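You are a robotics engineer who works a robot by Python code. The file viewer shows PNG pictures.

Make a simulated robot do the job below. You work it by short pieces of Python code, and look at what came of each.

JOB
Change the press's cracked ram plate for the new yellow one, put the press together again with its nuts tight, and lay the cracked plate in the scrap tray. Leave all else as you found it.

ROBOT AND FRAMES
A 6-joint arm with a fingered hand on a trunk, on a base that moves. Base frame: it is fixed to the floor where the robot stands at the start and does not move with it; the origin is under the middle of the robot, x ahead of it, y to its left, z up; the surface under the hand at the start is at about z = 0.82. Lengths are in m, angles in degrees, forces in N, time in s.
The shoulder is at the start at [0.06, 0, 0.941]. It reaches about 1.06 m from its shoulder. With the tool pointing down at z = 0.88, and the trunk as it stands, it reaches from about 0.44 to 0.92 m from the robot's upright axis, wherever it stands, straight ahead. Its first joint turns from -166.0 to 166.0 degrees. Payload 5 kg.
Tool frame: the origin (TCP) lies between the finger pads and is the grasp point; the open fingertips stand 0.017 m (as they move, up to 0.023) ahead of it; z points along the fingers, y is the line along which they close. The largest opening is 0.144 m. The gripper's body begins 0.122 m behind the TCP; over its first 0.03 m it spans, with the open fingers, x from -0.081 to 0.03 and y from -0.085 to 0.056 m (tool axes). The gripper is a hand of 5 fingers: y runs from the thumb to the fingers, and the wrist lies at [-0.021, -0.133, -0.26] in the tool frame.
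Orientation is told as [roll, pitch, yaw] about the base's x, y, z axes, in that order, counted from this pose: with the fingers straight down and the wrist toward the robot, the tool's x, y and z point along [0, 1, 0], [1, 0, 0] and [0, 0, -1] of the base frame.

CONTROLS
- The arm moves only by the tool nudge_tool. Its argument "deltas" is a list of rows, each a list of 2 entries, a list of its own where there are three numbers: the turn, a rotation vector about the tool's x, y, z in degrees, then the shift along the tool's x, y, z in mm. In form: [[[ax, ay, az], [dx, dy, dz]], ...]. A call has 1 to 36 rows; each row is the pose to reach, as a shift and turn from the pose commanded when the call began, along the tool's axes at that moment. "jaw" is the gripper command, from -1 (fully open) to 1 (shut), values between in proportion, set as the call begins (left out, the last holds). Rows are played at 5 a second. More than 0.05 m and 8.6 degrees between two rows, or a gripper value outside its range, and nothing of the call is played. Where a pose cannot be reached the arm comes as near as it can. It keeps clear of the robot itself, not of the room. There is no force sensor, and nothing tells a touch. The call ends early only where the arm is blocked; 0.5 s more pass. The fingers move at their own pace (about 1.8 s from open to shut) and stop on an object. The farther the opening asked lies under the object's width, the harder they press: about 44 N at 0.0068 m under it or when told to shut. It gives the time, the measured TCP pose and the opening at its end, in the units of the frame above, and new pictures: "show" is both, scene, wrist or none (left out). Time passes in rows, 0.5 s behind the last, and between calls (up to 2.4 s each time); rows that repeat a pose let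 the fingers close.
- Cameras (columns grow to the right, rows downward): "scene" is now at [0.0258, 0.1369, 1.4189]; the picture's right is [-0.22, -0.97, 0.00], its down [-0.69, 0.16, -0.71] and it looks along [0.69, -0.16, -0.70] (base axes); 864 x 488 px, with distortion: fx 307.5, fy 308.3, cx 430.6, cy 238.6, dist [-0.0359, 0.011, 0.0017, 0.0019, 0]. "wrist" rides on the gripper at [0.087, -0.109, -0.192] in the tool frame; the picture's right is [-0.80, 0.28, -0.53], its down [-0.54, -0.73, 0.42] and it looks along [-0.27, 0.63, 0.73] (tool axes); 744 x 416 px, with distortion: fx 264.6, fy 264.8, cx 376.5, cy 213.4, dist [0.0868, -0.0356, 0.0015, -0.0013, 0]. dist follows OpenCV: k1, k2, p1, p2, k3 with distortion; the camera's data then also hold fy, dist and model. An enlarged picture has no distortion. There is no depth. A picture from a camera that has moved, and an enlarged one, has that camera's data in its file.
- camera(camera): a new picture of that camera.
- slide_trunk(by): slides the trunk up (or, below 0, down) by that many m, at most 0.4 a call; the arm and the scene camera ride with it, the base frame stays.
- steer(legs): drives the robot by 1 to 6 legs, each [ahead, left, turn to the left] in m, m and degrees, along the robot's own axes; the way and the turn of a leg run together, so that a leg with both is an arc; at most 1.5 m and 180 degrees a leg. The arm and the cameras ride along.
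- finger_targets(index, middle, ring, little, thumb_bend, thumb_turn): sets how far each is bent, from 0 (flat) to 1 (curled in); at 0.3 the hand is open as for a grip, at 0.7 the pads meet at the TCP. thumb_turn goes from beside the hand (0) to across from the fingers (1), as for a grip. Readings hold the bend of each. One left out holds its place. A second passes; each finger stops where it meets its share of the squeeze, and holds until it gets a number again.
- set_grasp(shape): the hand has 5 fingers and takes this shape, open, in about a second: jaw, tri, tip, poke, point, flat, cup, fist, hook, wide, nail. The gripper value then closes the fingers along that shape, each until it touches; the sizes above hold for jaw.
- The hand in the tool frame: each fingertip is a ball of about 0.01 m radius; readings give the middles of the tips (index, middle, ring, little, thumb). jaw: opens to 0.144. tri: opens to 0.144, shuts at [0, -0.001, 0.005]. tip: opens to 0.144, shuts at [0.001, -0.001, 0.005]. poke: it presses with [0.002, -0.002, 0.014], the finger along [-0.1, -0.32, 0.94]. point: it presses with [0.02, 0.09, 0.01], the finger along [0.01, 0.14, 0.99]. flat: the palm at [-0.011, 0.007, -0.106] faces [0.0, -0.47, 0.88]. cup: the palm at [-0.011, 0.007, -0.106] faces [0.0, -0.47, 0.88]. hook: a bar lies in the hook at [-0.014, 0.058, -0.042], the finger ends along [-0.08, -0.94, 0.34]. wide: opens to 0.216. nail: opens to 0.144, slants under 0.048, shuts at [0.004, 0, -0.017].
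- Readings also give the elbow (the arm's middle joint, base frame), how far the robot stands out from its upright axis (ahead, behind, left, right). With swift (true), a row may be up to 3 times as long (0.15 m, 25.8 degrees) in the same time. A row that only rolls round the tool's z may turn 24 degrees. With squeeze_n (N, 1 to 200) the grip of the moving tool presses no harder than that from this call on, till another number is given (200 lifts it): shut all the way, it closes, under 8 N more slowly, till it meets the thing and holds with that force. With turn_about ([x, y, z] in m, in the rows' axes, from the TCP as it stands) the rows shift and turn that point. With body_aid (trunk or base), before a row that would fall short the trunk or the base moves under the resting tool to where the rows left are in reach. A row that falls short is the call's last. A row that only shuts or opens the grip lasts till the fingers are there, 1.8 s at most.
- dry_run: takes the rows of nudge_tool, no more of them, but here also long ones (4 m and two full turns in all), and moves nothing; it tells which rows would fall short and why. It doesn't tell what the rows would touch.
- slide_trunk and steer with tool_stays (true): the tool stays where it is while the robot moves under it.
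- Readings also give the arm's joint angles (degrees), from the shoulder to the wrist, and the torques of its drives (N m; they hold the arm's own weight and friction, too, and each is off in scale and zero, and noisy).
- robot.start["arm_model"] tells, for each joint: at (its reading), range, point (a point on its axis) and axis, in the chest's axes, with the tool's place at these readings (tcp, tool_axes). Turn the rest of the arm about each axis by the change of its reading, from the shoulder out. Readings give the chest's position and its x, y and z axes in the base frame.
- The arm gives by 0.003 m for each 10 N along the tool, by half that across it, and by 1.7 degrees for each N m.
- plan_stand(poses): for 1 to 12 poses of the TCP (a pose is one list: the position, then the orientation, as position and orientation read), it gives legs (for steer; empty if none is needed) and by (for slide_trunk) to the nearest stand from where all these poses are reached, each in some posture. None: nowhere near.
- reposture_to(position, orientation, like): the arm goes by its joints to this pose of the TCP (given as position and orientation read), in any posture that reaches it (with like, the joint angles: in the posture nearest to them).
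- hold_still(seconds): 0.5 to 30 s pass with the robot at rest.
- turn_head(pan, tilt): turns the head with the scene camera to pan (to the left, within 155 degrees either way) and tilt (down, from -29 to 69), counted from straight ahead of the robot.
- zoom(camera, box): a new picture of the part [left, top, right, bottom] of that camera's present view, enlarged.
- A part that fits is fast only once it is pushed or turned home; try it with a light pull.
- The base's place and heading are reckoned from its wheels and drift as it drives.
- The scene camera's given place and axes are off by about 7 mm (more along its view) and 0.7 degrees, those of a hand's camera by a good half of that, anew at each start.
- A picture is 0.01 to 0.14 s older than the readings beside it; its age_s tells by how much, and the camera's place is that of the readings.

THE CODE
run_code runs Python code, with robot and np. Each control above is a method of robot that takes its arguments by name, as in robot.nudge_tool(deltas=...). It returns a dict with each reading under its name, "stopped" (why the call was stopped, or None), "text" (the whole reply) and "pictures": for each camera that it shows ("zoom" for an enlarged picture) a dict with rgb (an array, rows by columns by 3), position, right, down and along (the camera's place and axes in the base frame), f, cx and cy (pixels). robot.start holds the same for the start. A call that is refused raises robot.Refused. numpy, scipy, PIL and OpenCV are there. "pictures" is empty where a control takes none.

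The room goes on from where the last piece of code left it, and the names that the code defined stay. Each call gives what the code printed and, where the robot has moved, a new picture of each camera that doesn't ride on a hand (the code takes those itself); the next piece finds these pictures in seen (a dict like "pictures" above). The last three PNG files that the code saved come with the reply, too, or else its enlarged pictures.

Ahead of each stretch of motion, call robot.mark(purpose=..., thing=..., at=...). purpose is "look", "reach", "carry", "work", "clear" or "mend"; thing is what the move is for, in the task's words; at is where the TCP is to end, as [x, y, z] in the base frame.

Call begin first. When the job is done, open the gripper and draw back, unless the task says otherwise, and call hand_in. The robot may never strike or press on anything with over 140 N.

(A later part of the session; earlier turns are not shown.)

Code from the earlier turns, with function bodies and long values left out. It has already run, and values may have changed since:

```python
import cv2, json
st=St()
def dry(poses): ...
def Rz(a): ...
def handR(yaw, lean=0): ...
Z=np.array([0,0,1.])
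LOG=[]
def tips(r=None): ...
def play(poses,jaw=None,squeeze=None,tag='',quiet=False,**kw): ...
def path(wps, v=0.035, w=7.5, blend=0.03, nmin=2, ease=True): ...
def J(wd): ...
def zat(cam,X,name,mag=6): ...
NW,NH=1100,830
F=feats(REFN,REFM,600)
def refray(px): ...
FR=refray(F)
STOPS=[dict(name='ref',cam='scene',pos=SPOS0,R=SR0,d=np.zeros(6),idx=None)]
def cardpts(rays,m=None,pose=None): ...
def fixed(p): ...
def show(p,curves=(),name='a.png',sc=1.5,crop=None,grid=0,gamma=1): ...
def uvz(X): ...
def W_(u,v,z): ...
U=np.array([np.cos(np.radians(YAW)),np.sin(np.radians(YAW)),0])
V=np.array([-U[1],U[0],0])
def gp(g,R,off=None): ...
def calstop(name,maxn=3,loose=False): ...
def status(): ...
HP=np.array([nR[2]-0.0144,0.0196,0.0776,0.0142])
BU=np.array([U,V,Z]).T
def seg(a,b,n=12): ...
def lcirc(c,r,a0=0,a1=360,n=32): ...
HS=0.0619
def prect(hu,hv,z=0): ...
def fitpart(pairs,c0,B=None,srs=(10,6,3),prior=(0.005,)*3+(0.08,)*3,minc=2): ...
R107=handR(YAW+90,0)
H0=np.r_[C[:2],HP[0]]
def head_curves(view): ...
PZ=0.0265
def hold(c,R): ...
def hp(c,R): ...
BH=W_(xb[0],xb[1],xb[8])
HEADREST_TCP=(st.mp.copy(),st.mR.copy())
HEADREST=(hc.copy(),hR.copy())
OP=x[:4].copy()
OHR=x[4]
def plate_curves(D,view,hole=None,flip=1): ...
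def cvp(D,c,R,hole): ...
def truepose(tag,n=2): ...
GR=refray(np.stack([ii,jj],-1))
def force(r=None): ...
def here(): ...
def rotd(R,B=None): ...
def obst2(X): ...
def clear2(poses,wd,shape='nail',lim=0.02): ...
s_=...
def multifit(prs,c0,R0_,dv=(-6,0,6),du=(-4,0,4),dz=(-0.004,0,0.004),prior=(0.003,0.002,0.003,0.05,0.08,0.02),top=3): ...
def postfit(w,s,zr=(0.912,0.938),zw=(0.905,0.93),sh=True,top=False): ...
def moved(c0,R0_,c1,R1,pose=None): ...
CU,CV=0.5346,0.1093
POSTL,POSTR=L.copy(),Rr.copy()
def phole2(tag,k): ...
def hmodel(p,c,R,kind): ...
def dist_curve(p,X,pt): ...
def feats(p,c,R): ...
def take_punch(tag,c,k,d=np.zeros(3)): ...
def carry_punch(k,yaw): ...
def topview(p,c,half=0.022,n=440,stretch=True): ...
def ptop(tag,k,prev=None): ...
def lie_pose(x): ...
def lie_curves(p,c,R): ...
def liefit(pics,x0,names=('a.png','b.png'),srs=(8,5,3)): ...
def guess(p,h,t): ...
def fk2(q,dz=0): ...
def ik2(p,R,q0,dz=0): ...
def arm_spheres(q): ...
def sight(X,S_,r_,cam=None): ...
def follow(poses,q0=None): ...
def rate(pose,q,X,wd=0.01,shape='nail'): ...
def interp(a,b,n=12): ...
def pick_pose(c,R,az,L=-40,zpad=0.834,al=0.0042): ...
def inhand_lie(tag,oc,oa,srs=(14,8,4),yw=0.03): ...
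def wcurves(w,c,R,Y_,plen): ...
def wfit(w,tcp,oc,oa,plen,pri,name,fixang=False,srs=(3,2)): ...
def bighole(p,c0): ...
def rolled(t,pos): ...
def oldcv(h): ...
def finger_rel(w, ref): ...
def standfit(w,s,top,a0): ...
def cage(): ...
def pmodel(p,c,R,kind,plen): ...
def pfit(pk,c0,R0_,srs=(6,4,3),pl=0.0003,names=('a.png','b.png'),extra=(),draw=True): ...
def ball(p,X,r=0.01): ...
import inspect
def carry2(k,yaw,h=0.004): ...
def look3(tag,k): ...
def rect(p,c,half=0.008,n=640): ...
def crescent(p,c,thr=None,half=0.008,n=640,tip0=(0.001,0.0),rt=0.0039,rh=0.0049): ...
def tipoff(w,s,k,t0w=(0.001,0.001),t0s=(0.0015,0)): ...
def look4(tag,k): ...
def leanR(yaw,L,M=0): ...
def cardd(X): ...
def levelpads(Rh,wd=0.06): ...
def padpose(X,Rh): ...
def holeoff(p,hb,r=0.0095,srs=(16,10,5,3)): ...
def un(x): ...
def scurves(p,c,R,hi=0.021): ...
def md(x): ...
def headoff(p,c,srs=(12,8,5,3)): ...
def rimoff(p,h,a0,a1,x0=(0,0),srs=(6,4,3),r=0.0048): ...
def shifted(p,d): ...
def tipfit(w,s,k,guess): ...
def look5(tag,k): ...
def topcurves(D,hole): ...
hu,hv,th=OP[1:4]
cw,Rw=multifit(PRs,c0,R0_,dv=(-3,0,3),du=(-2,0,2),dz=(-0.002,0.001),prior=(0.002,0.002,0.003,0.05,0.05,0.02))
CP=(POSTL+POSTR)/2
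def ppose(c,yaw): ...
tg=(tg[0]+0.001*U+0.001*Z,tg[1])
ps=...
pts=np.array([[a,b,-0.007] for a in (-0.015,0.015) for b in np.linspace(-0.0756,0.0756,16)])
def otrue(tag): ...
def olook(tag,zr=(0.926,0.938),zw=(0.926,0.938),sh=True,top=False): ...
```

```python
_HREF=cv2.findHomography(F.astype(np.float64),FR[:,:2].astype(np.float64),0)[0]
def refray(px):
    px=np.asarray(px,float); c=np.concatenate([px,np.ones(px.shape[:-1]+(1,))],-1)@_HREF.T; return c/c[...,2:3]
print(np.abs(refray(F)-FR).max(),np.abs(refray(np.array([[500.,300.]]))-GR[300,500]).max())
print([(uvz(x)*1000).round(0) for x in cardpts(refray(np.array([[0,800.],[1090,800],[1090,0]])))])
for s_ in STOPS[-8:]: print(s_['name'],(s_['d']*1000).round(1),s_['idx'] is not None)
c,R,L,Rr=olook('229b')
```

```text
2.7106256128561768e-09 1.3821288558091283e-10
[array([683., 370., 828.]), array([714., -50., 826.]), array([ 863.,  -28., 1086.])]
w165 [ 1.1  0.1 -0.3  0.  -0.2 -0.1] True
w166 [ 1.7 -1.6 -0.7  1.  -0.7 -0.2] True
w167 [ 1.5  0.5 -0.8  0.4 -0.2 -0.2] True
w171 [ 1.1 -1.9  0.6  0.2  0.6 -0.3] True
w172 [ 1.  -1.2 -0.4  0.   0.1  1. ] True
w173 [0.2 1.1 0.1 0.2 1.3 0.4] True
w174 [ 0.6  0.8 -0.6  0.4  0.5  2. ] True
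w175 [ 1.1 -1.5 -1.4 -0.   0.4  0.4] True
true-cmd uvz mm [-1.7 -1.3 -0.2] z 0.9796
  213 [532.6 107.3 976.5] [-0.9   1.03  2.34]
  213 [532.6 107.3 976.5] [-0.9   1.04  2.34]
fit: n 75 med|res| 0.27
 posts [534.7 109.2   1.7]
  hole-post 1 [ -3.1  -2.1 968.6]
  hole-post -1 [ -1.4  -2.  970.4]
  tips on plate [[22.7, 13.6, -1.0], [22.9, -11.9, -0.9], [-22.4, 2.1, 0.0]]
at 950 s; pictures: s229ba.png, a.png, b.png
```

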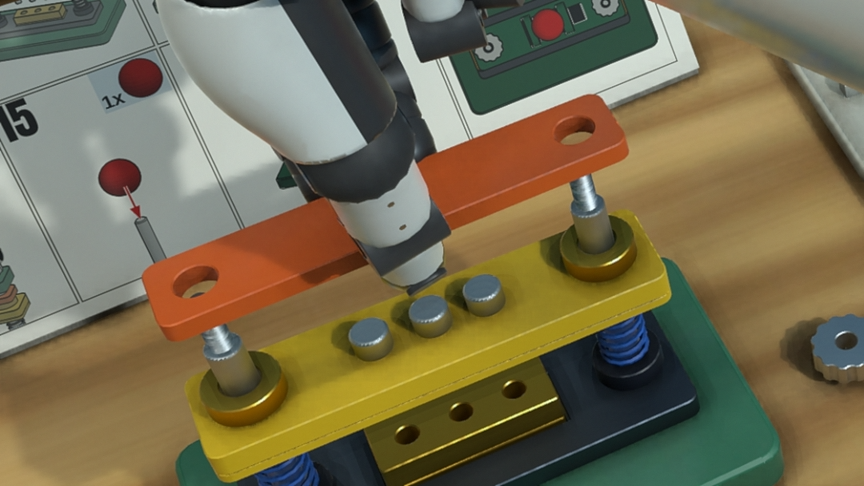

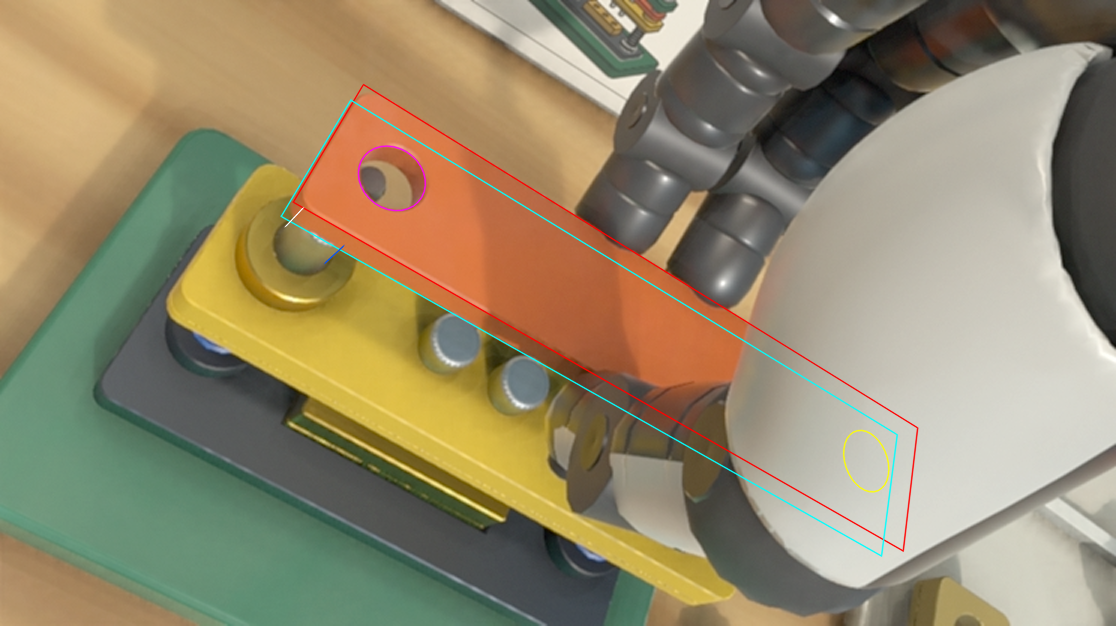

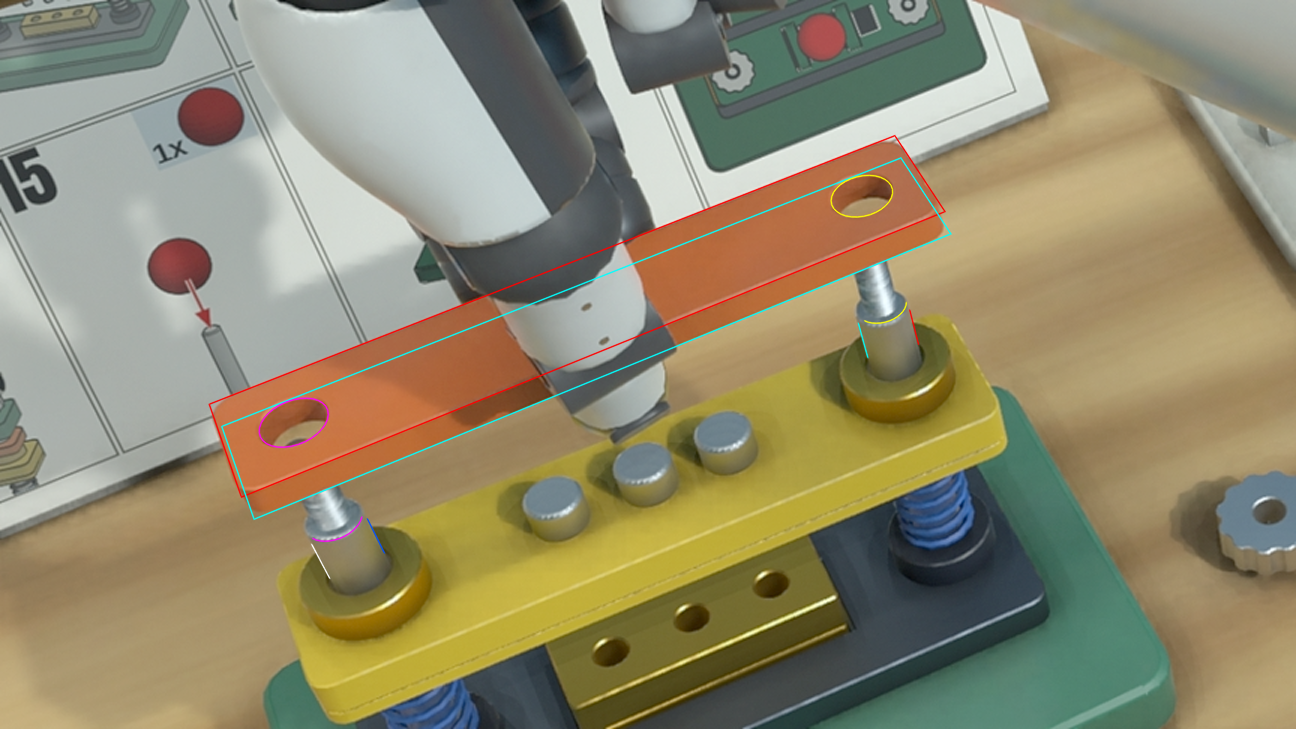

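```python
CP=W_(0.5347,0.1093,0); RT_=Rz(1.3)@BU
pa=moved(c,R,CP+0.9745*Z,RT_); pb=(pa[0]-0.022*Z,pa[1])
ps=[interp(here(),pa,3)[1],pa]+[(pa[0]-z*Z,pa[1]) for z in (0.004,0.009,0.014,0.019,0.022)]
r=play(ps); print(status(),force())
c,R,L,Rr=olook('230',zr=(0.925,0.932),zw=None,sh=False,top=True)
```

```text
t 951.3 pos [0.4775, 0.2625, 0.9563] ori [-1.0, -1.8, 16.5] w 0.0286 | err mm [-2.  -1.6  0.4] deg [-0.1   0.14 -0.23] stopped: None
t 951 err [-2.  -1.6  0.4] w 0.0286 tips [[12.4, 22.9, 4.6], [-0.3, -21.9, 2.4]] F uvz [-1.3  0.2 -2.9] M [-0.14 -0.   -0.11]
true-cmd uvz mm [-1.9 -1.5  0.5] z 0.9564
  187 [534.5 109.1 953.3] [ 0.11 -0.12  1.19]
  187 [534.5 109.1 953.3] [ 0.09 -0.13  1.17]
fit: n 156 med|res| 0.36
 posts [534.6 109.4   1.1]
  hole-post 1 [ -0.3  -0.3 946.4]
  hole-post -1 [  0.1  -0.2 946.2]
  tips on plate [[22.7, 13.5, -1.1], [22.8, -12.1, -1.0], [-22.5, 2.0, 0.1]]
at 951 s; pictures: scene, s230a.png, a.png, b.png
```

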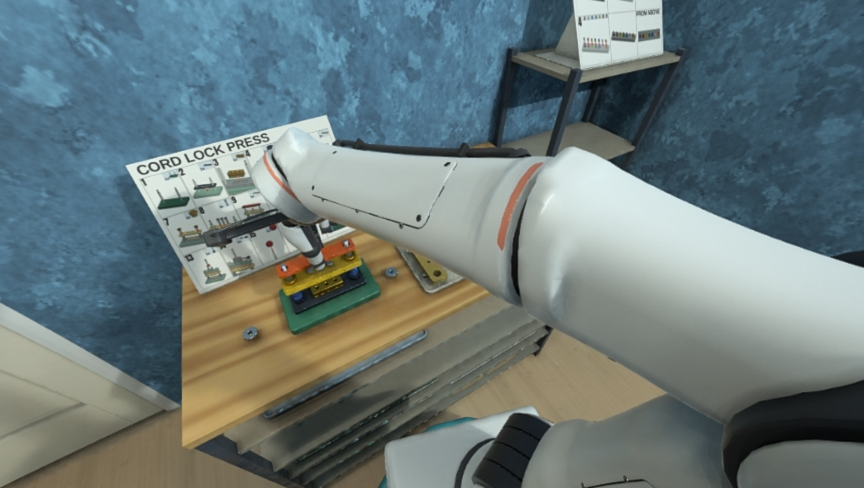

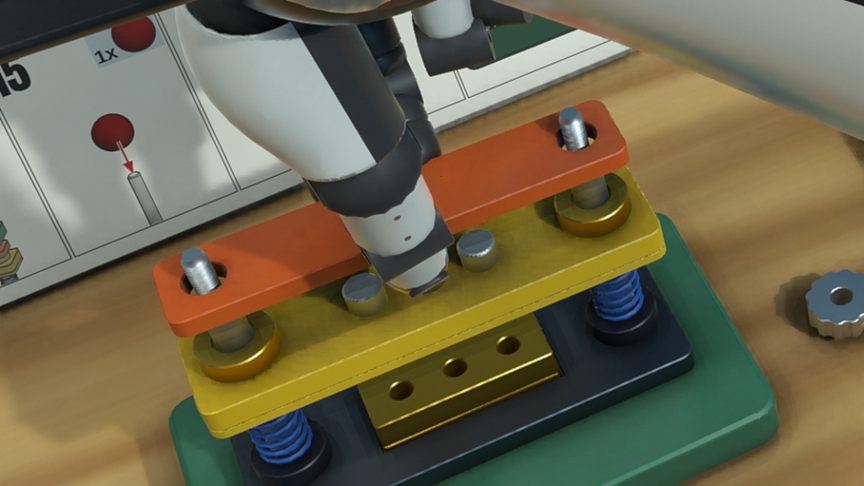

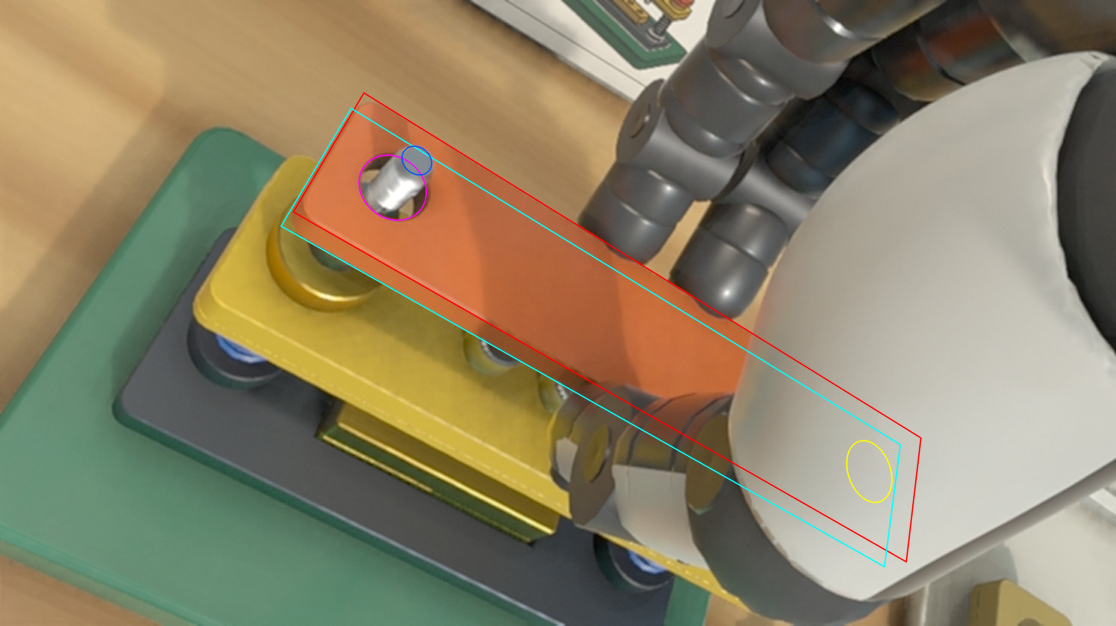

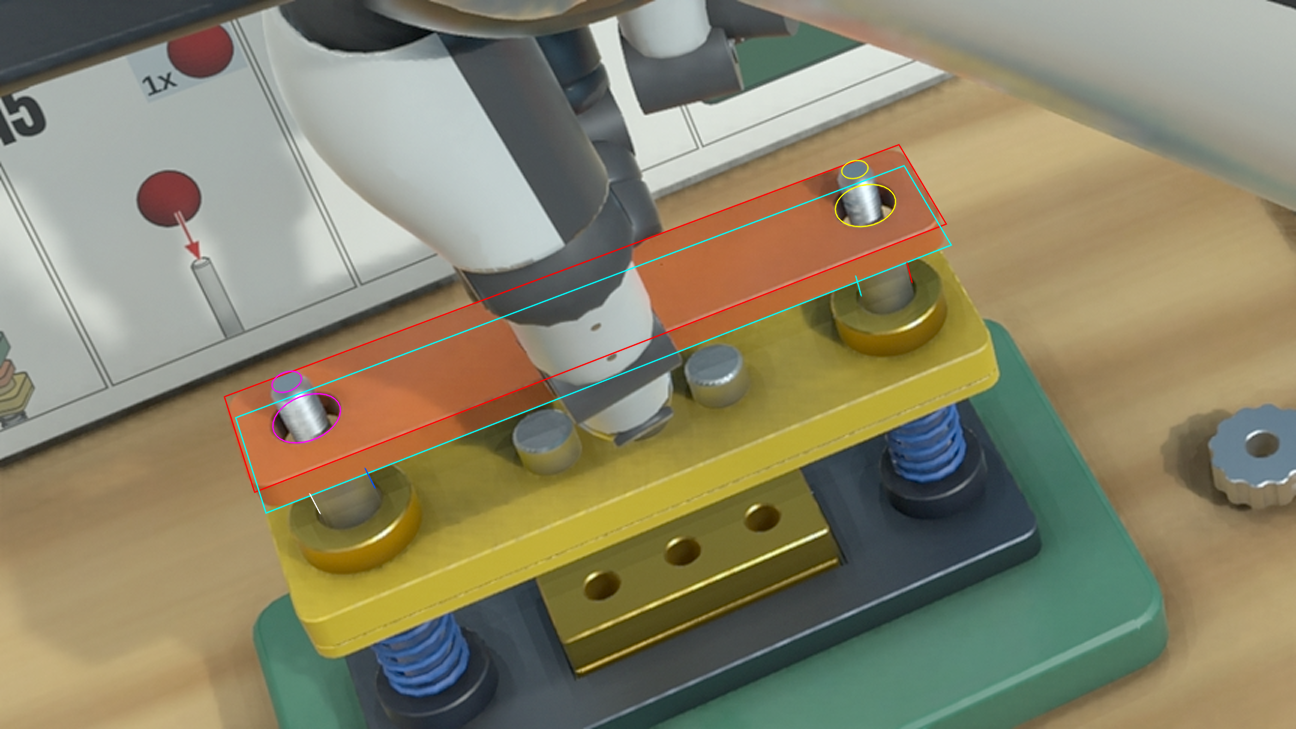

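```python
p0=st.p.copy()+0.0001*U+0.0002*V
r=play([(p0-z*Z,st.R) for z in (0.002,0.004,0.006,0.008)]); print(status(),force())
if abs(st.mp[2]-st.p[2])<0.0018:
    r=play([(p0-z*Z,st.R) for z in (0.011,0.015,0.0185,0.0205)]); print(status(),force())
c,R,L,Rr=olook('231',zr=None,zw=None,sh=True,top=True)
```

```text
t 952.4 pos [0.4778, 0.2631, 0.9475] ori [-1.0, -1.8, 16.6] w 0.029 | err mm [-1.7 -1.3 -0.4] deg [-0.1   0.14 -0.13] stopped: None
t 952 err [-1.7 -1.3 -0.4] w 0.0290 tips [[12.4, 22.9, 4.6], [-0.8, -22.8, 4.3]] F uvz [ 2.6 -1.8 -0. ] M [0.01 0.1  0.1 ]
t 953.4 pos [0.4792, 0.2638, 0.9338] ori [-0.9, -1.8, 16.6] w 0.029 | err mm [-0.3 -0.6 -1.6] deg [-0.    0.17 -0.12] stopped: None
t 953 err [-0.3 -0.6 -1.6] w 0.0290 tips [[12.4, 22.9, 4.6], [-0.8, -22.8, 4.3]] F uvz [-0.1 -0.5 -1.9] M [-0.15  0.15 -0.07]
true-cmd uvz mm [-1.6 -1.  -1.2] z 0.9341
  188 [534.8 109.7 931. ] [ 0.66 -0.41  1.73]
  188 [534.8 109.7 931. ] [ 0.65 -0.41  1.71]
fit: n 159 med|res| 0.45
 posts [534.4 109.2   1. ]
  hole-post 1 [ -0.4   0.5 924.8]
  hole-post -1 [  1.4   0.6 923.3]
  tips on plate [[22.9, 13.4, -1.3], [23.0, -11.2, 0.2], [-23.2, 1.9, -1.7]]
at 953 s; pictures: scene, s231a.png, a.png, b.png
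```

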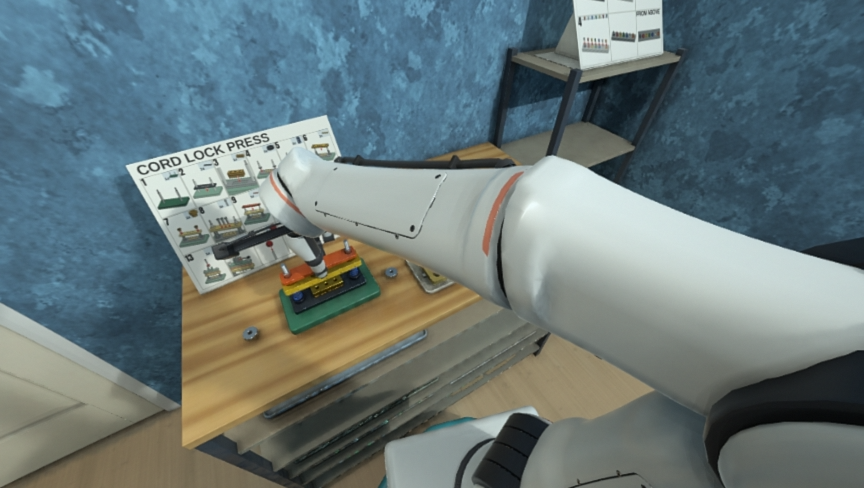

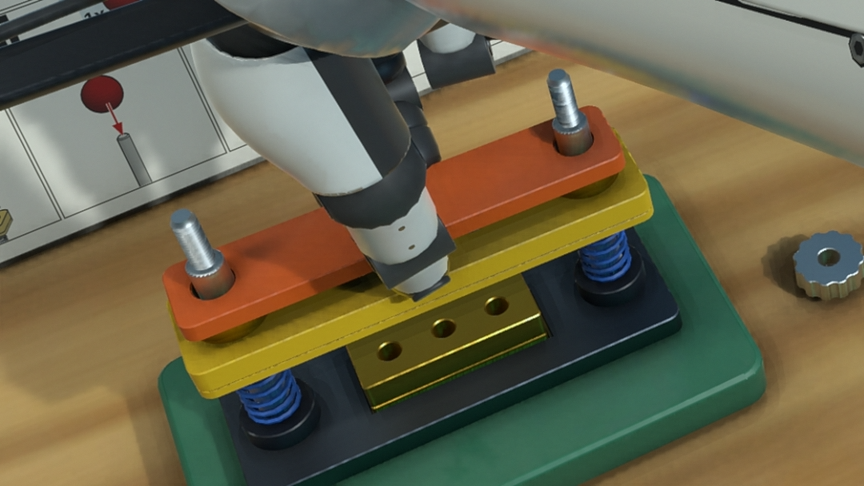

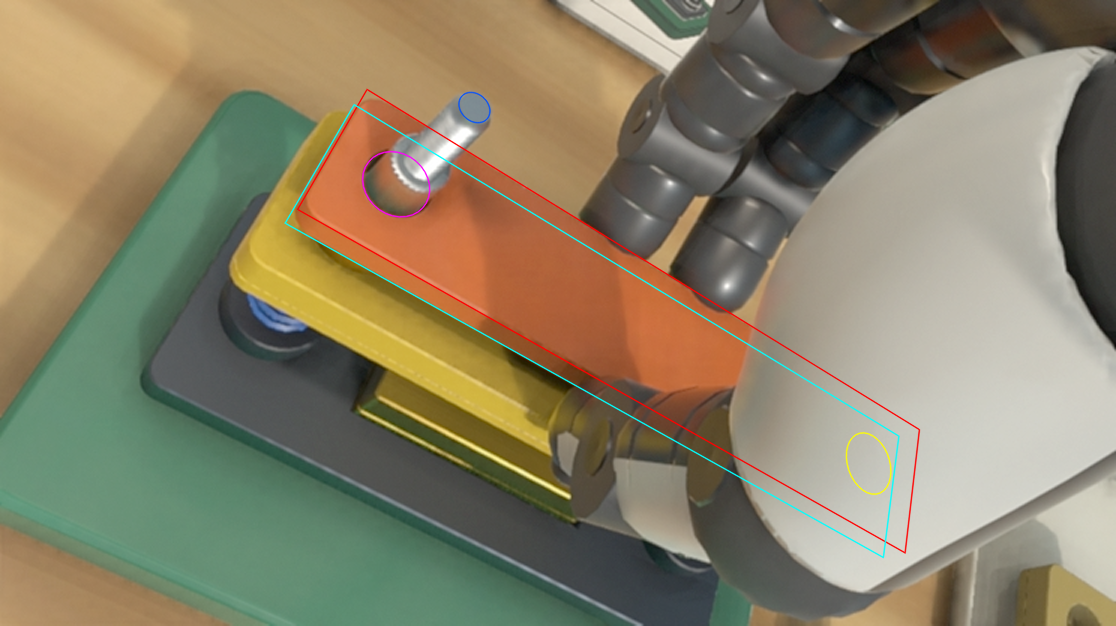

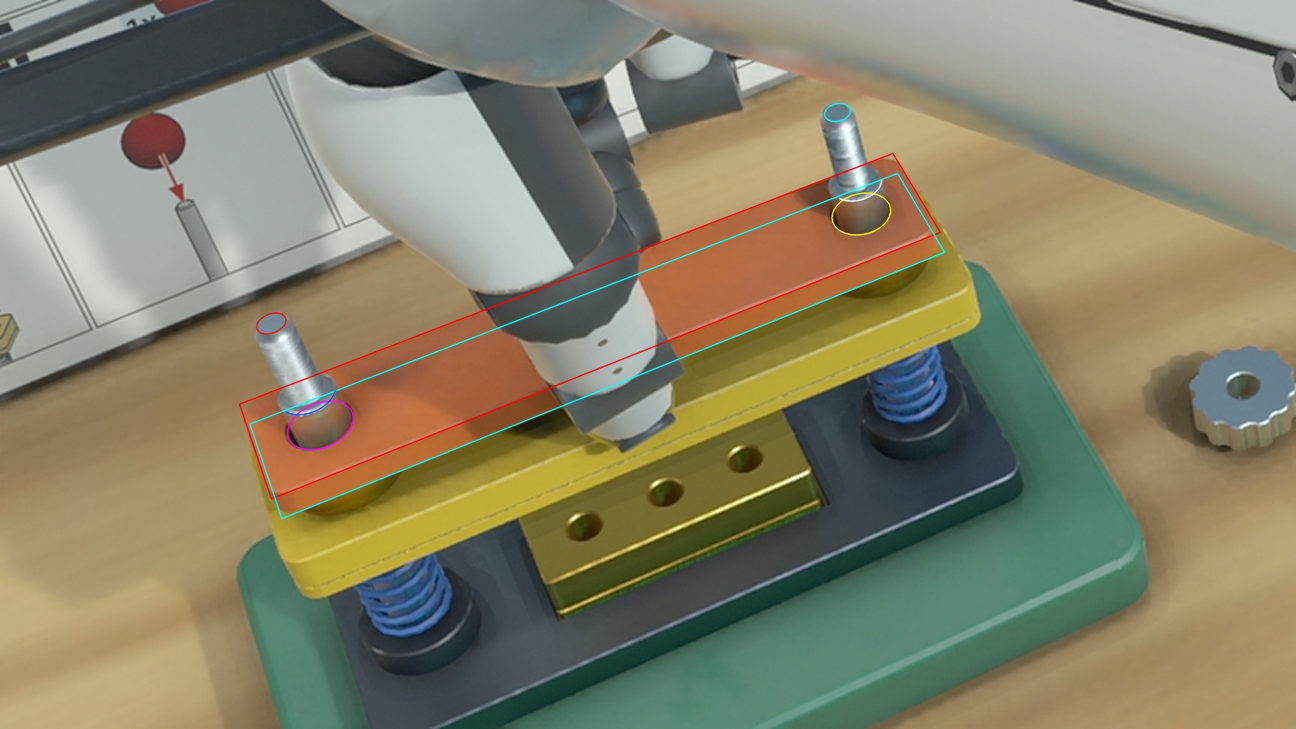

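```python
print(uvz(HEADREST_TCP[0]),HEADREST,uvz(BH),HP,H0,PZ)
for L_ in LOG:
    r_=L_['r']
    if r_.get('shape')=='tri' and 330<r_['clock']<412: print(r_['clock'],(uvz(L_['cp'])*1000).round(1),((np.array(r_['position'])-L_['cp'])*1000).round(1),r_['orientation'],r_['width'],(np.array(r_['fingertips'])[[0,1,4]]*1000).round(1).tolist(),r_['joint angles'])
robot.mark(purpose='clear',thing='orange plate',at=[float(x) for x in st.p+0.06*Z])
r=play([here()]*2,jaw=J(0.044)); print(status(),force())
s=fixed(zat('scene',W_(CU,CV,0.92),'s232a',6))
```

```text
[ 0.5867 -0.2926  0.8854] (array([ 0.6501, -0.1024,  0.8527]), array([[ 0.925 ,  0.3798,  0.0093],
       [-0.3797,  0.9251, -0.0082],
       [-0.0117,  0.004 ,  0.9999]])) [ 0.5901 -0.2871  0.8392] [0.9561 0.0196 0.0776 0.0142] [0.4807 0.263  0.9561] 0.0265
332.3 [536.4  85.8 957.3] [-0.1 -2.5 -0.4] [14.9, 0.1, 17.0] 0.0452 [[12.1, 33.7, 5.1], [-13.3, 33.3, 6.2], [-0.2, -32.8, 3.4]] [-19.2, -15.7, 0.0, 123.6, 7.8, 41.0, -14.7]
336.7 [ 535.5  103.6 1037.5] [-0.3 -1.4  0.2] [0.1, -0.1, 107.0] 0.0495 [[12.9, 34.8, 6.4], [-13.0, 35.0, 6.0], [0.4, -37.2, 5.6]] [-15.4, 7.7, 0.0, 86.1, 3.3, 106.7, -127.5]
339.2 [540.1 102.6 988.9] [ 0.2 -0.8  0. ] [5.9, -0.5, 107.3] 0.0719 [[11.6, 46.6, 6.0], [-12.9, 46.7, 6.4], [0.0, -48.2, 5.3]] [-15.1, 13.4, 0.0, 86.3, 3.2, 107.2, -128.2]
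344.3 [540.1 102.6 988.9] [ 1.  -0.5 -1.4] [5.9, -0.4, 107.3] 0.0429 [[12.3, 35.2, 5.7], [-12.1, 35.1, 6.6], [-0.5, -34.8, 3.7]] [-15.2, 13.3, 0.0, 86.6, 3.3, 106.8, -128.0]
348.8 [537.7 102.5 998.9] [ 0.7  0.1 -3.8] [-0.1, 0.1, 107.0] 0.0421 [[14.0, 34.1, 5.8], [-13.7, 34.2, 6.2], [-0.5, -34.8, 3.7]] [-15.4, 8.0, 0.0, 91.5, 6.5, 100.1, -128.1]
359.5 [ 537.9  102.2 1034.7] [ 1.   0.2 -5.4] [-0.7, 0.0, 107.6] 0.0428 [[12.2, 34.5, 5.6], [-13.0, 33.8, 6.3], [1.4, -34.8, 5.0]] [-15.3, 7.8, 0.0, 86.9, 3.9, 105.2, -128.2]
369.6 [ 591.3 -298.   923. ] [-0.1  0.3 -5.9] [-0.2, 0.2, 67.7] 0.0422 [[12.0, 33.7, 5.9], [-13.0, 33.8, 6.3], [-0.3, -35.0, 5.4]] [23.5, 28.0, 0.0, 75.2, 8.6, 95.8, -127.9]
374.6 [ 585.5 -292.1  905.5] [-0.7 -1.1 -4.3] [-0.9, 0.2, 67.5] 0.0427 [[13.0, 34.0, 5.9], [-11.5, 33.5, 5.8], [-0.6, -36.0, 4.9]] [23.5, 26.5, 0.0, 79.7, 10.6, 91.9, -128.6]
380.7 [ 586.5 -291.4  896.5] [ 0.4 -1.1 -3.7] [-0.8, 0.2, 67.5] 0.0422 [[13.0, 34.0, 5.9], [-11.5, 33.5, 5.8], [-0.6, -36.0, 4.9]] [23.2, 27.1, 0.0, 80.0, 11.1, 90.8, -128.5]
385.4 [ 586.5 -291.4  887.9] [ 2.2 -0.6 -2.1] [-0.9, 0.1, 67.4] 0.0423 [[13.0, 34.0, 5.9], [-11.5, 33.5, 5.8], [-0.6, -36.0, 4.9]] [23.3, 27.3, 0.0, 80.5, 11.7, 90.0, -128.8]
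390.2 [ 586.5 -291.4  886.4] [ 0.5 -1.2 -1. ] [-0.9, 0.1, 67.5] 0.0744 [[12.3, 46.8, 5.3], [-11.5, 47.3, 5.8], [0.5, -49.1, 3.6]] [23.3, 27.2, 0.0, 80.9, 11.8, 89.8, -128.9]
391.4 [ 586.5 -291.4  931.4] [-0.4 -0.1  0.5] [-0.8, 0.1, 67.5] 0.0744 [[12.3, 46.8, 5.3], [-11.5, 47.3, 5.8], [0.5, -49.1, 3.6]] [23.3, 25.7, 0.0, 76.7, 8.7, 95.6, -127.6]
395.5 [536.6 111.  977.7] [ 1.  -1.7 -1.3] [0.1, 0.1, 17.2] 0.042 [[13.8, 32.7, 6.8], [-11.7, 31.7, 5.4], [-0.7, -34.3, 4.9]] [-33.8, -14.0, 0.0, 117.3, -27.4, 48.7, 11.8]
397.0 [536.6 111.  933.7] [-0.8 -0.6 -0.2] [0.1, 0.1, 17.2] 0.042 [[13.8, 32.7, 6.8], [-11.7, 31.7, 5.4], [-0.7, -34.3, 4.9]] [-33.9, -12.5, 0.0, 122.1, -27.6, 41.7, 16.6]
398.5 [536.6 111.  933.7] [-0.6 -0.6  0.2] [0.1, 0.0, 17.2] 0.0194 [[12.0, 20.7, 5.4], [-12.6, 22.0, 5.3], [-0.9, -21.0, 4.3]] [-33.9, -12.6, 0.0, 122.1, -27.7, 41.6, 16.6]
399.8 [536.6 111.  946.7] [-1.2 -1.1  0.7] [0.1, 0.1, 17.2] 0.0085 [[11.0, 9.6, 4.4], [-12.5, 8.3, 3.7], [1.3, -0.1, -0.6]] [-33.9, -13.3, 0.0, 120.9, -27.6, 43.9, 15.1]
402.1 [537.6 111.5 930. ] [-1.7 -0.7  0.7] [0.1, 0.1, 17.2] 0.0445 [[11.9, 31.9, 6.5], [-12.7, 31.5, 4.4], [0.5, -32.8, 3.9]] [-34.0, -12.3, 0.0, 122.5, -27.9, 41.0, 17.3]
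403.4 [537.6 111.5 930. ] [-0.  -1.6  0.6] [0.1, -0.1, 17.2] 0.0261 [[11.7, 22.5, 5.0], [-11.2, 22.6, 5.2], [0.3, -21.3, 3.4]] [-33.9, -12.4, 0.0, 122.4, -27.8, 41.0, 17.2]
405.4 [537.6 112.3 943. ] [-0.6  0.4  0.2] [0.1, 0.1, 17.1] 0.0209 [[11.7, 16.8, 4.5], [-13.3, 19.0, 5.1], [-0.5, -14.4, 1.8]] [-34.2, -12.7, 0.0, 120.9, -27.9, 43.3, 16.1]
407.6 [537.1 111.5 925.5] [-1.8 -0.7 -2.1] [0.1, 0.1, 17.2] 0.0442 [[12.2, 32.3, 6.0], [-12.4, 32.0, 4.7], [0.4, -34.6, 3.7]] [-34.0, -12.2, 0.0, 123.1, -28.0, 40.2, 17.9]
408.7 [537.1 111.5 925.5] [-1.4 -0.3  0.5] [0.1, 0.0, 17.2] 0.0338 [[11.6, 26.2, 5.3], [-12.1, 26.1, 5.1], [-0.2, -25.6, 4.2]] [-34.0, -12.2, 0.0, 123.0, -28.0, 40.2, 17.9]
410.0 [537.8 111.5 928.5] [-1.1 -1.7  1.5] [0.1, 0.0, 17.2] 0.0284 [[11.7, 21.1, 5.0], [-13.5, 21.1, 3.9], [0.1, -19.9, 3.1]] [-33.9, -12.3, 0.0, 122.4, -27.8, 40.9, 17.2]
t 955.1 pos [0.4794, 0.2635, 0.9342] ori [-1.0, -1.8, 16.6] w 0.0446 | err mm [-0.1 -0.9 -1.2] deg [-0.1   0.14 -0.13] stopped: None
t 955 err [-0.1 -0.9 -1.2] w 0.0446 tips [[11.5, 32.8, 4.3], [-0.3, -32.6, 4.1]] F uvz [-0.1  0.1 -0.2] M [0.03 0.02 0.06]
at 955 s; pictures: scene, s232a.png
```

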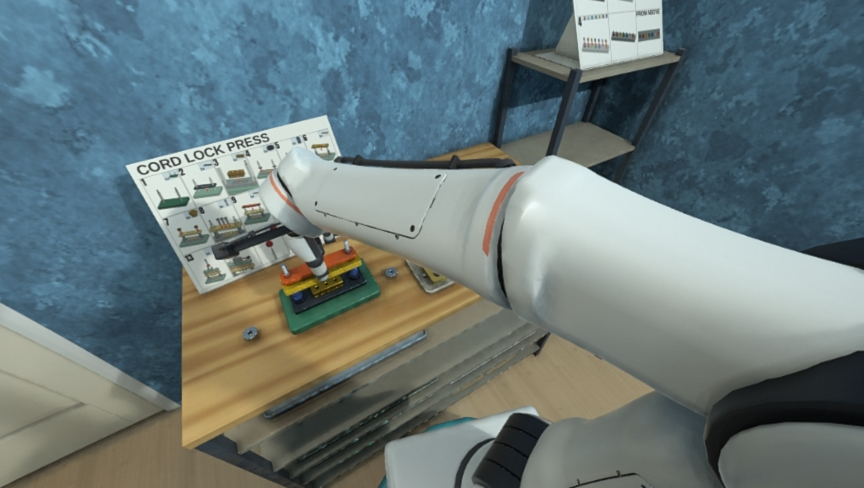

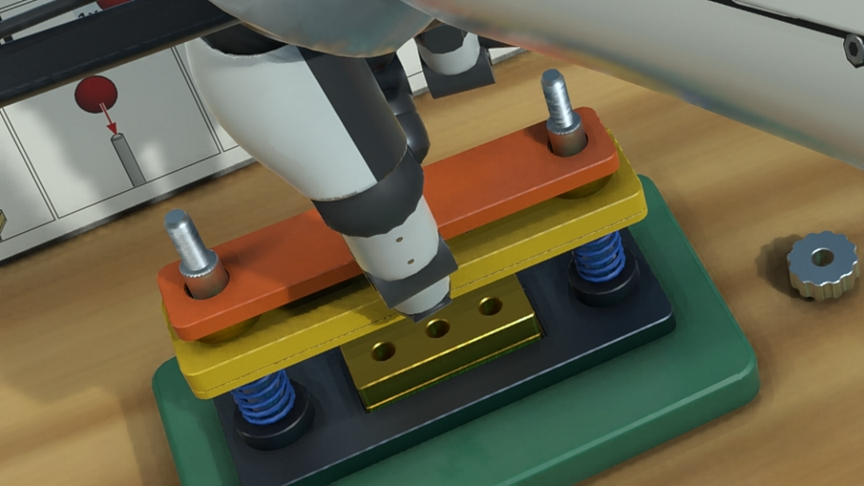

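```python
cH,RH=HEADREST; GH=np.array([-0.0003,-0.008,PZ-0.0008]); OT=np.array([0,0,0.005])
RhH=RH@BU.T@R107; poseH=gp(cH+RH@GH,RhH,OT); print(uvz(poseH[0]),rotd(RhH@handR(67).T@BU))
hovH=(poseH[0]+0.042*Z,RhH)
robot.mark(purpose='reach',thing='press head',at=[float(x) for x in poseH[0]])
ps=path([(st.p+0.06*Z,st.R),(W_(0.545,-0.05,1.02),handR(35)),(W_(0.583,-0.27,0.975),handR(64)),hovH],v=0.038,w=8,blend=0.03)
print(len(ps),clear2(ps,0.074,'tri',0.03))
r=play(ps[:3],quiet=True) if False else None
r=play(ps,jaw=J(0.074)); st.tp,st.tR=st.mp.copy(),st.mR.copy(); print(status())
w=fixed(zat('wrist',cH+0.01*Z,'w233a',2.2)); s=fixed(zat('scene',cH+0.01*Z,'s233a',5))
c,R=fitpart([(w,head_curves('w')),(s,head_curves('scene')[:2]+head_curves('scene')[4:])],cH,RH,srs=(10,6,3),prior=(0.003,0.003,0.002,0.02,0.02,0.03)); print(uvz(c),uvz(cH),rotd(R,RH))
hc=lambda c,R:[c+k@R.T for k in (prect(HP[1],HP[2]),prect(HP[1],HP[2],-HP[3]),lcirc([0,HS,0],0.00475),lcirc([0,-HS,0],0.00475))]
show(w,hc(c,R),'a.png',sc=1.4,gamma=0.7); show(s,hc(c,R),'b.png',sc=1.4,gamma=0.7)
```

```text
[ 0.5866 -0.2943  0.8834] [0.61 0.37 0.68]
16 {'stack': (24, 0), 'studR': (24, 0)}
t 959.4 pos [0.6464, -0.1106, 0.9262] ori [0.6, 0.0, 67.5] w 0.0726 | err mm [-0.6 -0.7  0.8] deg [-0.24  0.02 -0.18] stopped: None
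t 959 err [-0.6 -0.7  0.8] w 0.0726 tips [[13.5, 46.9, 6.1], [-0.2, -48.3, 4.1]]
fit: n 162 med|res| 0.32
[ 0.591  -0.2874  0.8535] [ 0.5917 -0.288   0.8527] [ 0.1  -0.06 -0.11]
at 959 s; pictures: scene, s233a.png, a.png, b.png
```

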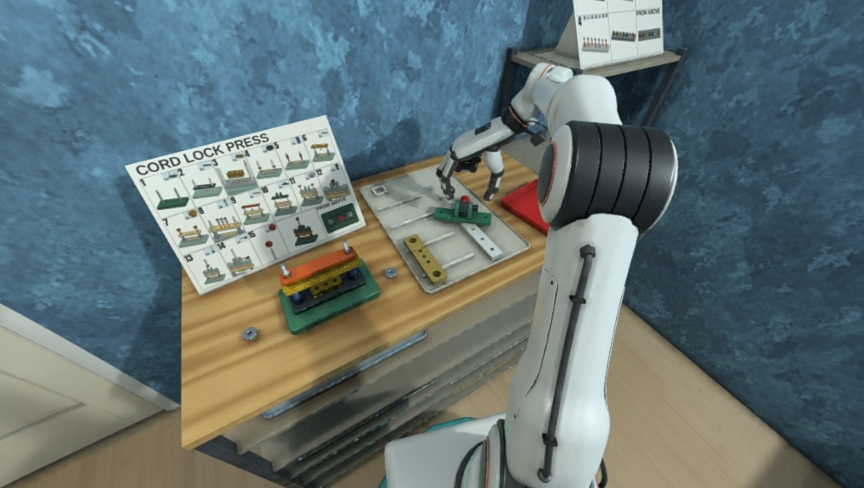

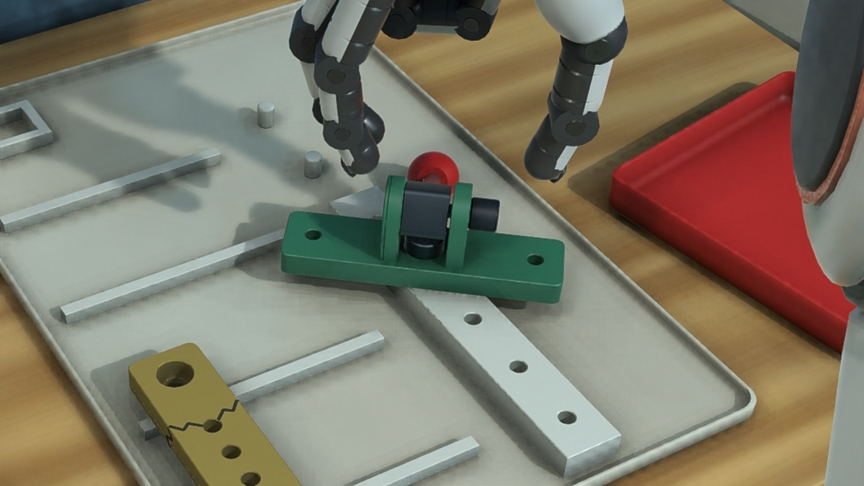

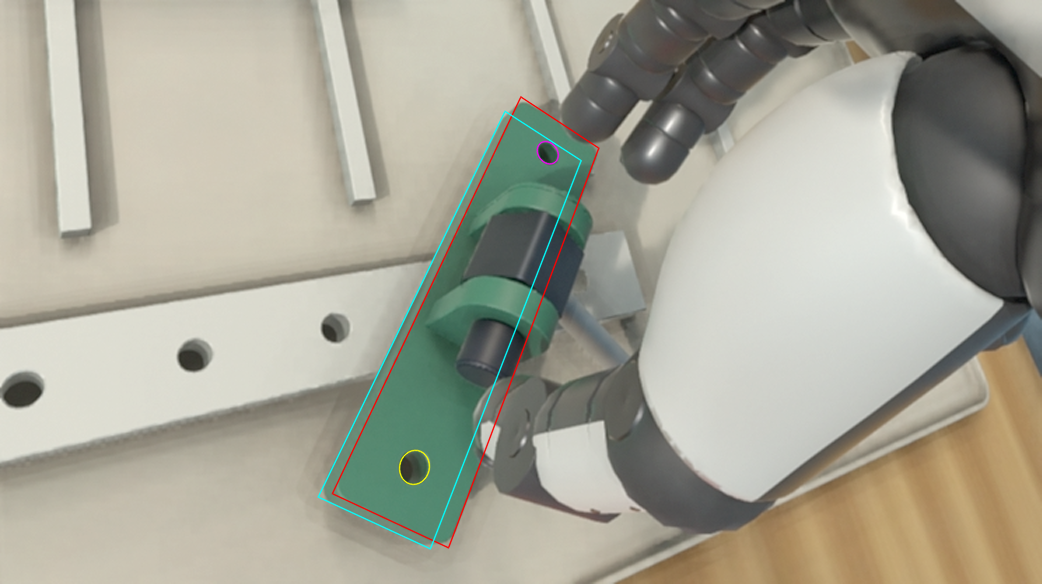

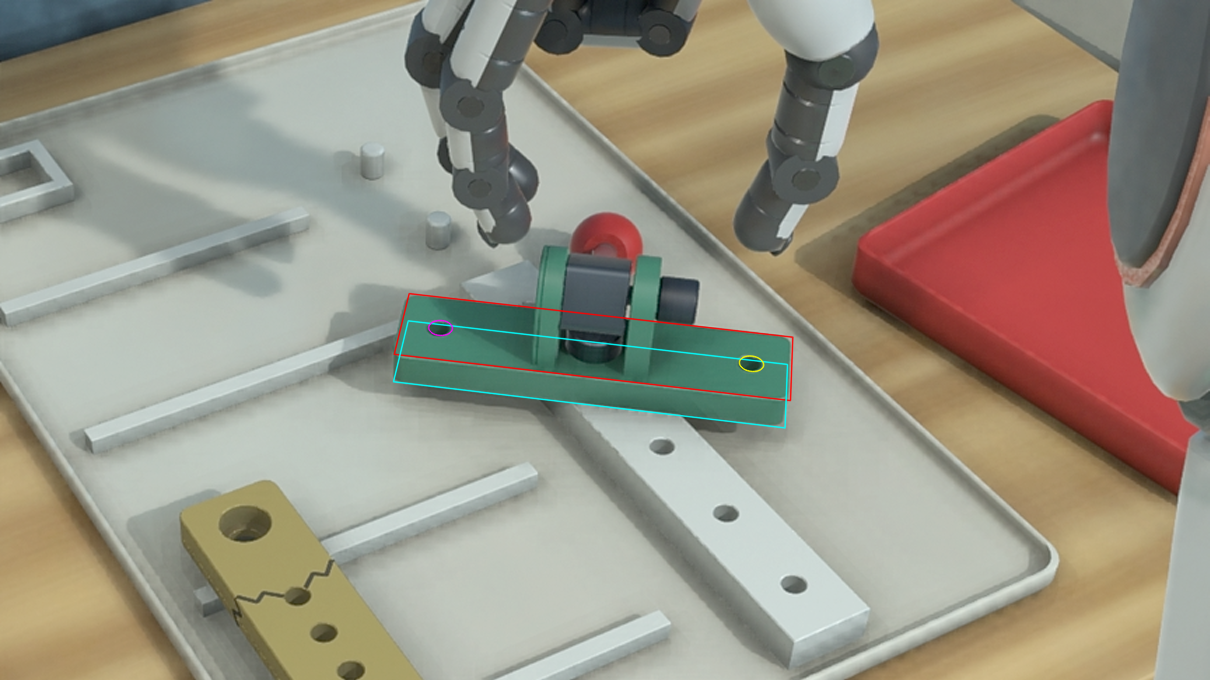

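```python
cH,RH=c,R; RhH=RH@BU.T@R107; poseH=gp(cH+RH@GH,RhH,OT); poseH=(poseH[0]+0.0005*U+0.0003*V-0.0003*Z,RhH)
r=play(path([poseH],v=0.012,w=3)); st.tp,st.tR=st.mp.copy(),st.mR.copy(); print(status(),force())
w=fixed(zat('wrist',cH+0.01*Z,'w234a',2.2)); s=fixed(zat('scene',cH+0.01*Z,'s234a',6))
c,R=fitpart([(w,head_curves('w')+[lcirc([0,-HS,0],0.00475)])],cH,RH,srs=(10,6,3),prior=(0.003,0.003,0.002,0.005,0.005,0.03)); print(uvz(c),rotd(R,RH))
print('tips on head',(((st.tp+tips()[[0,1,4]]@st.tR.T-c)@R)*1000).round(1).tolist())
show(w,hc(c,R),'a.png',sc=1.4,gamma=0.7)
```

```text
t 960.9 pos [0.6444, -0.1106, 0.885] ori [0.7, 0.1, 67.5] w 0.0726 | err mm [-2.1 -1.4  1.2] deg [-0.36  0.25 -0.07] stopped: None
t 961 err [-2.1 -1.4  1.2] w 0.0726 tips [[13.5, 46.9, 6.1], [-0.2, -48.3, 4.1]] F uvz [-0.2  0.5 -1.8] M [0.15 0.02 0.07]
fit: n 115 med|res| 0.21
[ 0.5912 -0.2871  0.8536] [-0.09  0.    0.04]
tips on head [[-14.9, 36.9, 25.1], [10.6, 37.3, 25.1], [-1.4, -58.3, 27.6]]
at 961 s; pictures: scene, w234a.png, s234a.png, a.png
```

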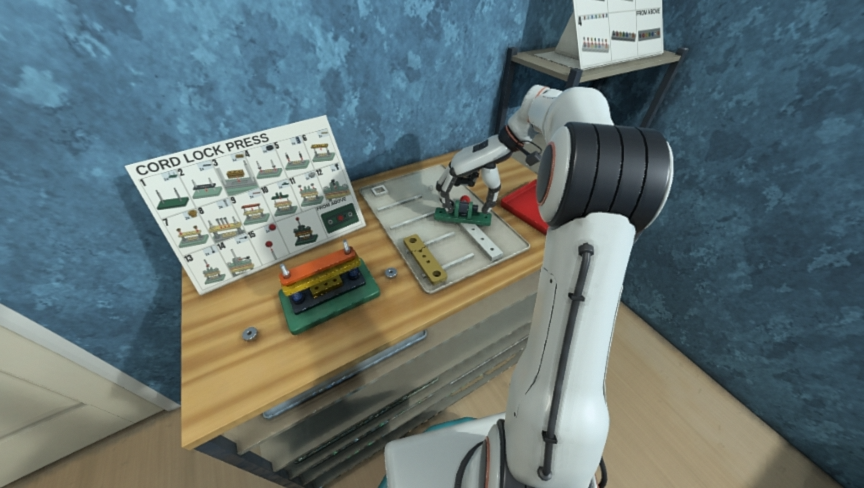

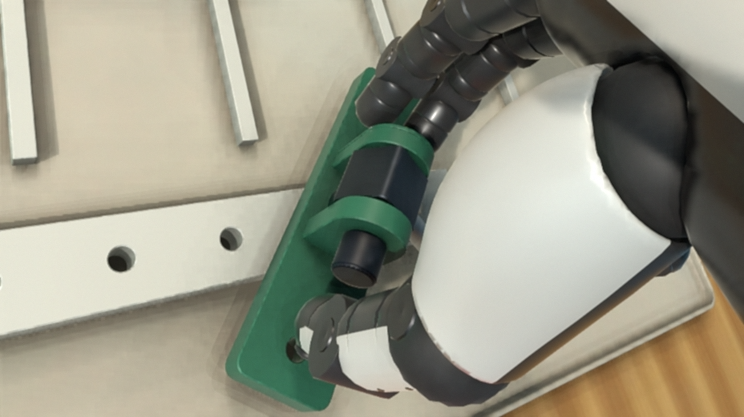

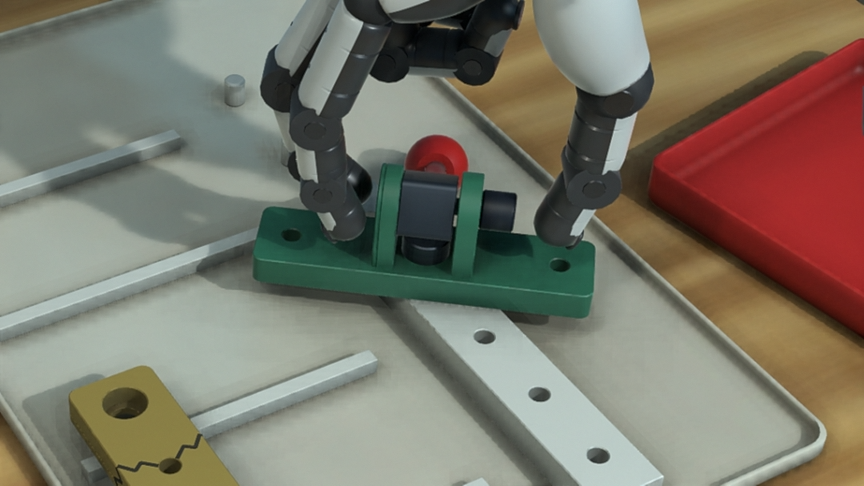

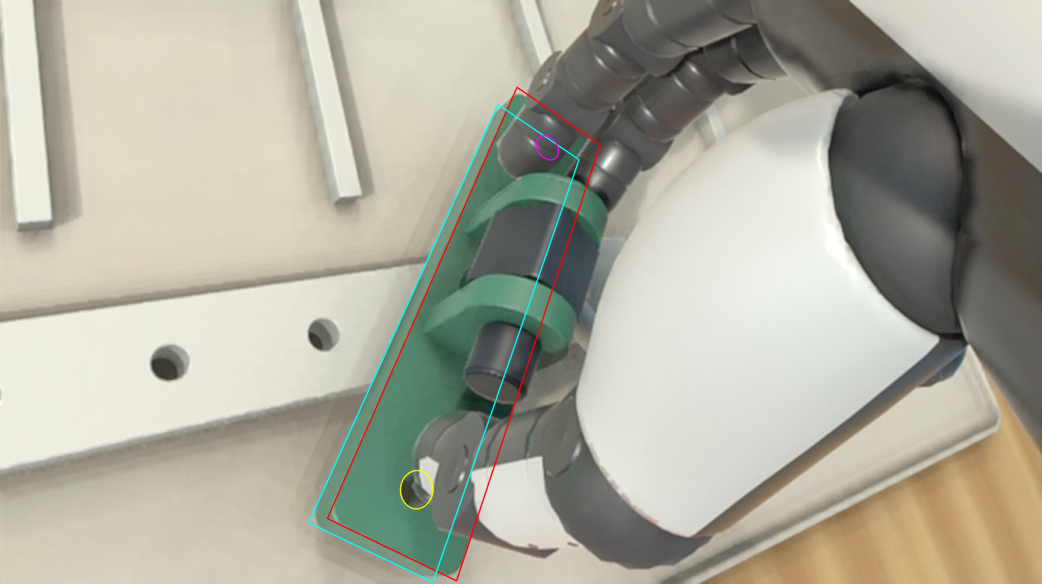

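```python
d=R@np.array([0.0016,0.0019,-0.0008])
r=play([(st.p+d,st.R)]*2,quiet=True); st.tp,st.tR=st.mp.copy(),st.mR.copy(); print(status())
w=fixed(zat('wrist',cH+0.01*Z,'w235a',2.2))
c,R=fitpart([(w,head_curves('w'))],c,R,srs=(10,6,3),prior=(0.003,0.003,0.002,0.005,0.005,0.03))
T3=((st.tp+tips()[[0,1,4]]@st.tR.T-c)@R); print('tips on head',(T3*1000).round(1).tolist())
if abs(T3[:,0].mean())<0.0018 and abs(T3[2,2]-0.0265)<0.003:
    r=play([here()]*3,jaw=1,squeeze=40,quiet=True); st.tp,st.tR=st.mp.copy(),st.mR.copy(); print(status(),force())
    w=fixed(zat('wrist',cH+0.01*Z,'w236a',2.2)); s=fixed(zat('scene',cH+0.01*Z,'s236a',6))
    c,R=fitpart([(w,head_curves('w'))],c,R,srs=(10,6,3),prior=(0.003,0.003,0.002,0.02,0.02,0.03)); print(uvz(c),rotd(R,RH))
    print('tips on head',(((st.tp+tips()[[0,1,4]]@st.tR.T-c)@R)*1000).round(1).tolist()); hold(c,R); show(w,hc(c,R),'a.png',sc=1.4,gamma=0.7)
```

```text
t 961 err [-3.  -0.7  1.3] w 0.0726 tips [[13.5, 46.9, 6.1], [-0.2, -48.3, 4.1]]
fit: n 85 med|res| 0.21
tips on head [[-13.7, 38.8, 23.7], [11.8, 39.2, 23.8], [-0.2, -56.4, 26.2]]
t 967 err [-3.4 -0.8  1.4] w 0.0484 tips [[11.7, 35.3, 5.4], [0.6, -35.2, 3.0]] F uvz [-1.4  1.3 -3.2] M [ 0.08 -0.13 -0.03]
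fit: n 90 med|res| 0.25
[ 0.5902 -0.2866  0.8551] [-0.24 -0.24  0.03]
tips on head [[-11.7, 27.5, 23.9], [13.1, 27.1, 24.3], [-0.7, -43.0, 26.4]]
at 968 s; pictures: scene, w236a.png, s236a.png, a.png
```

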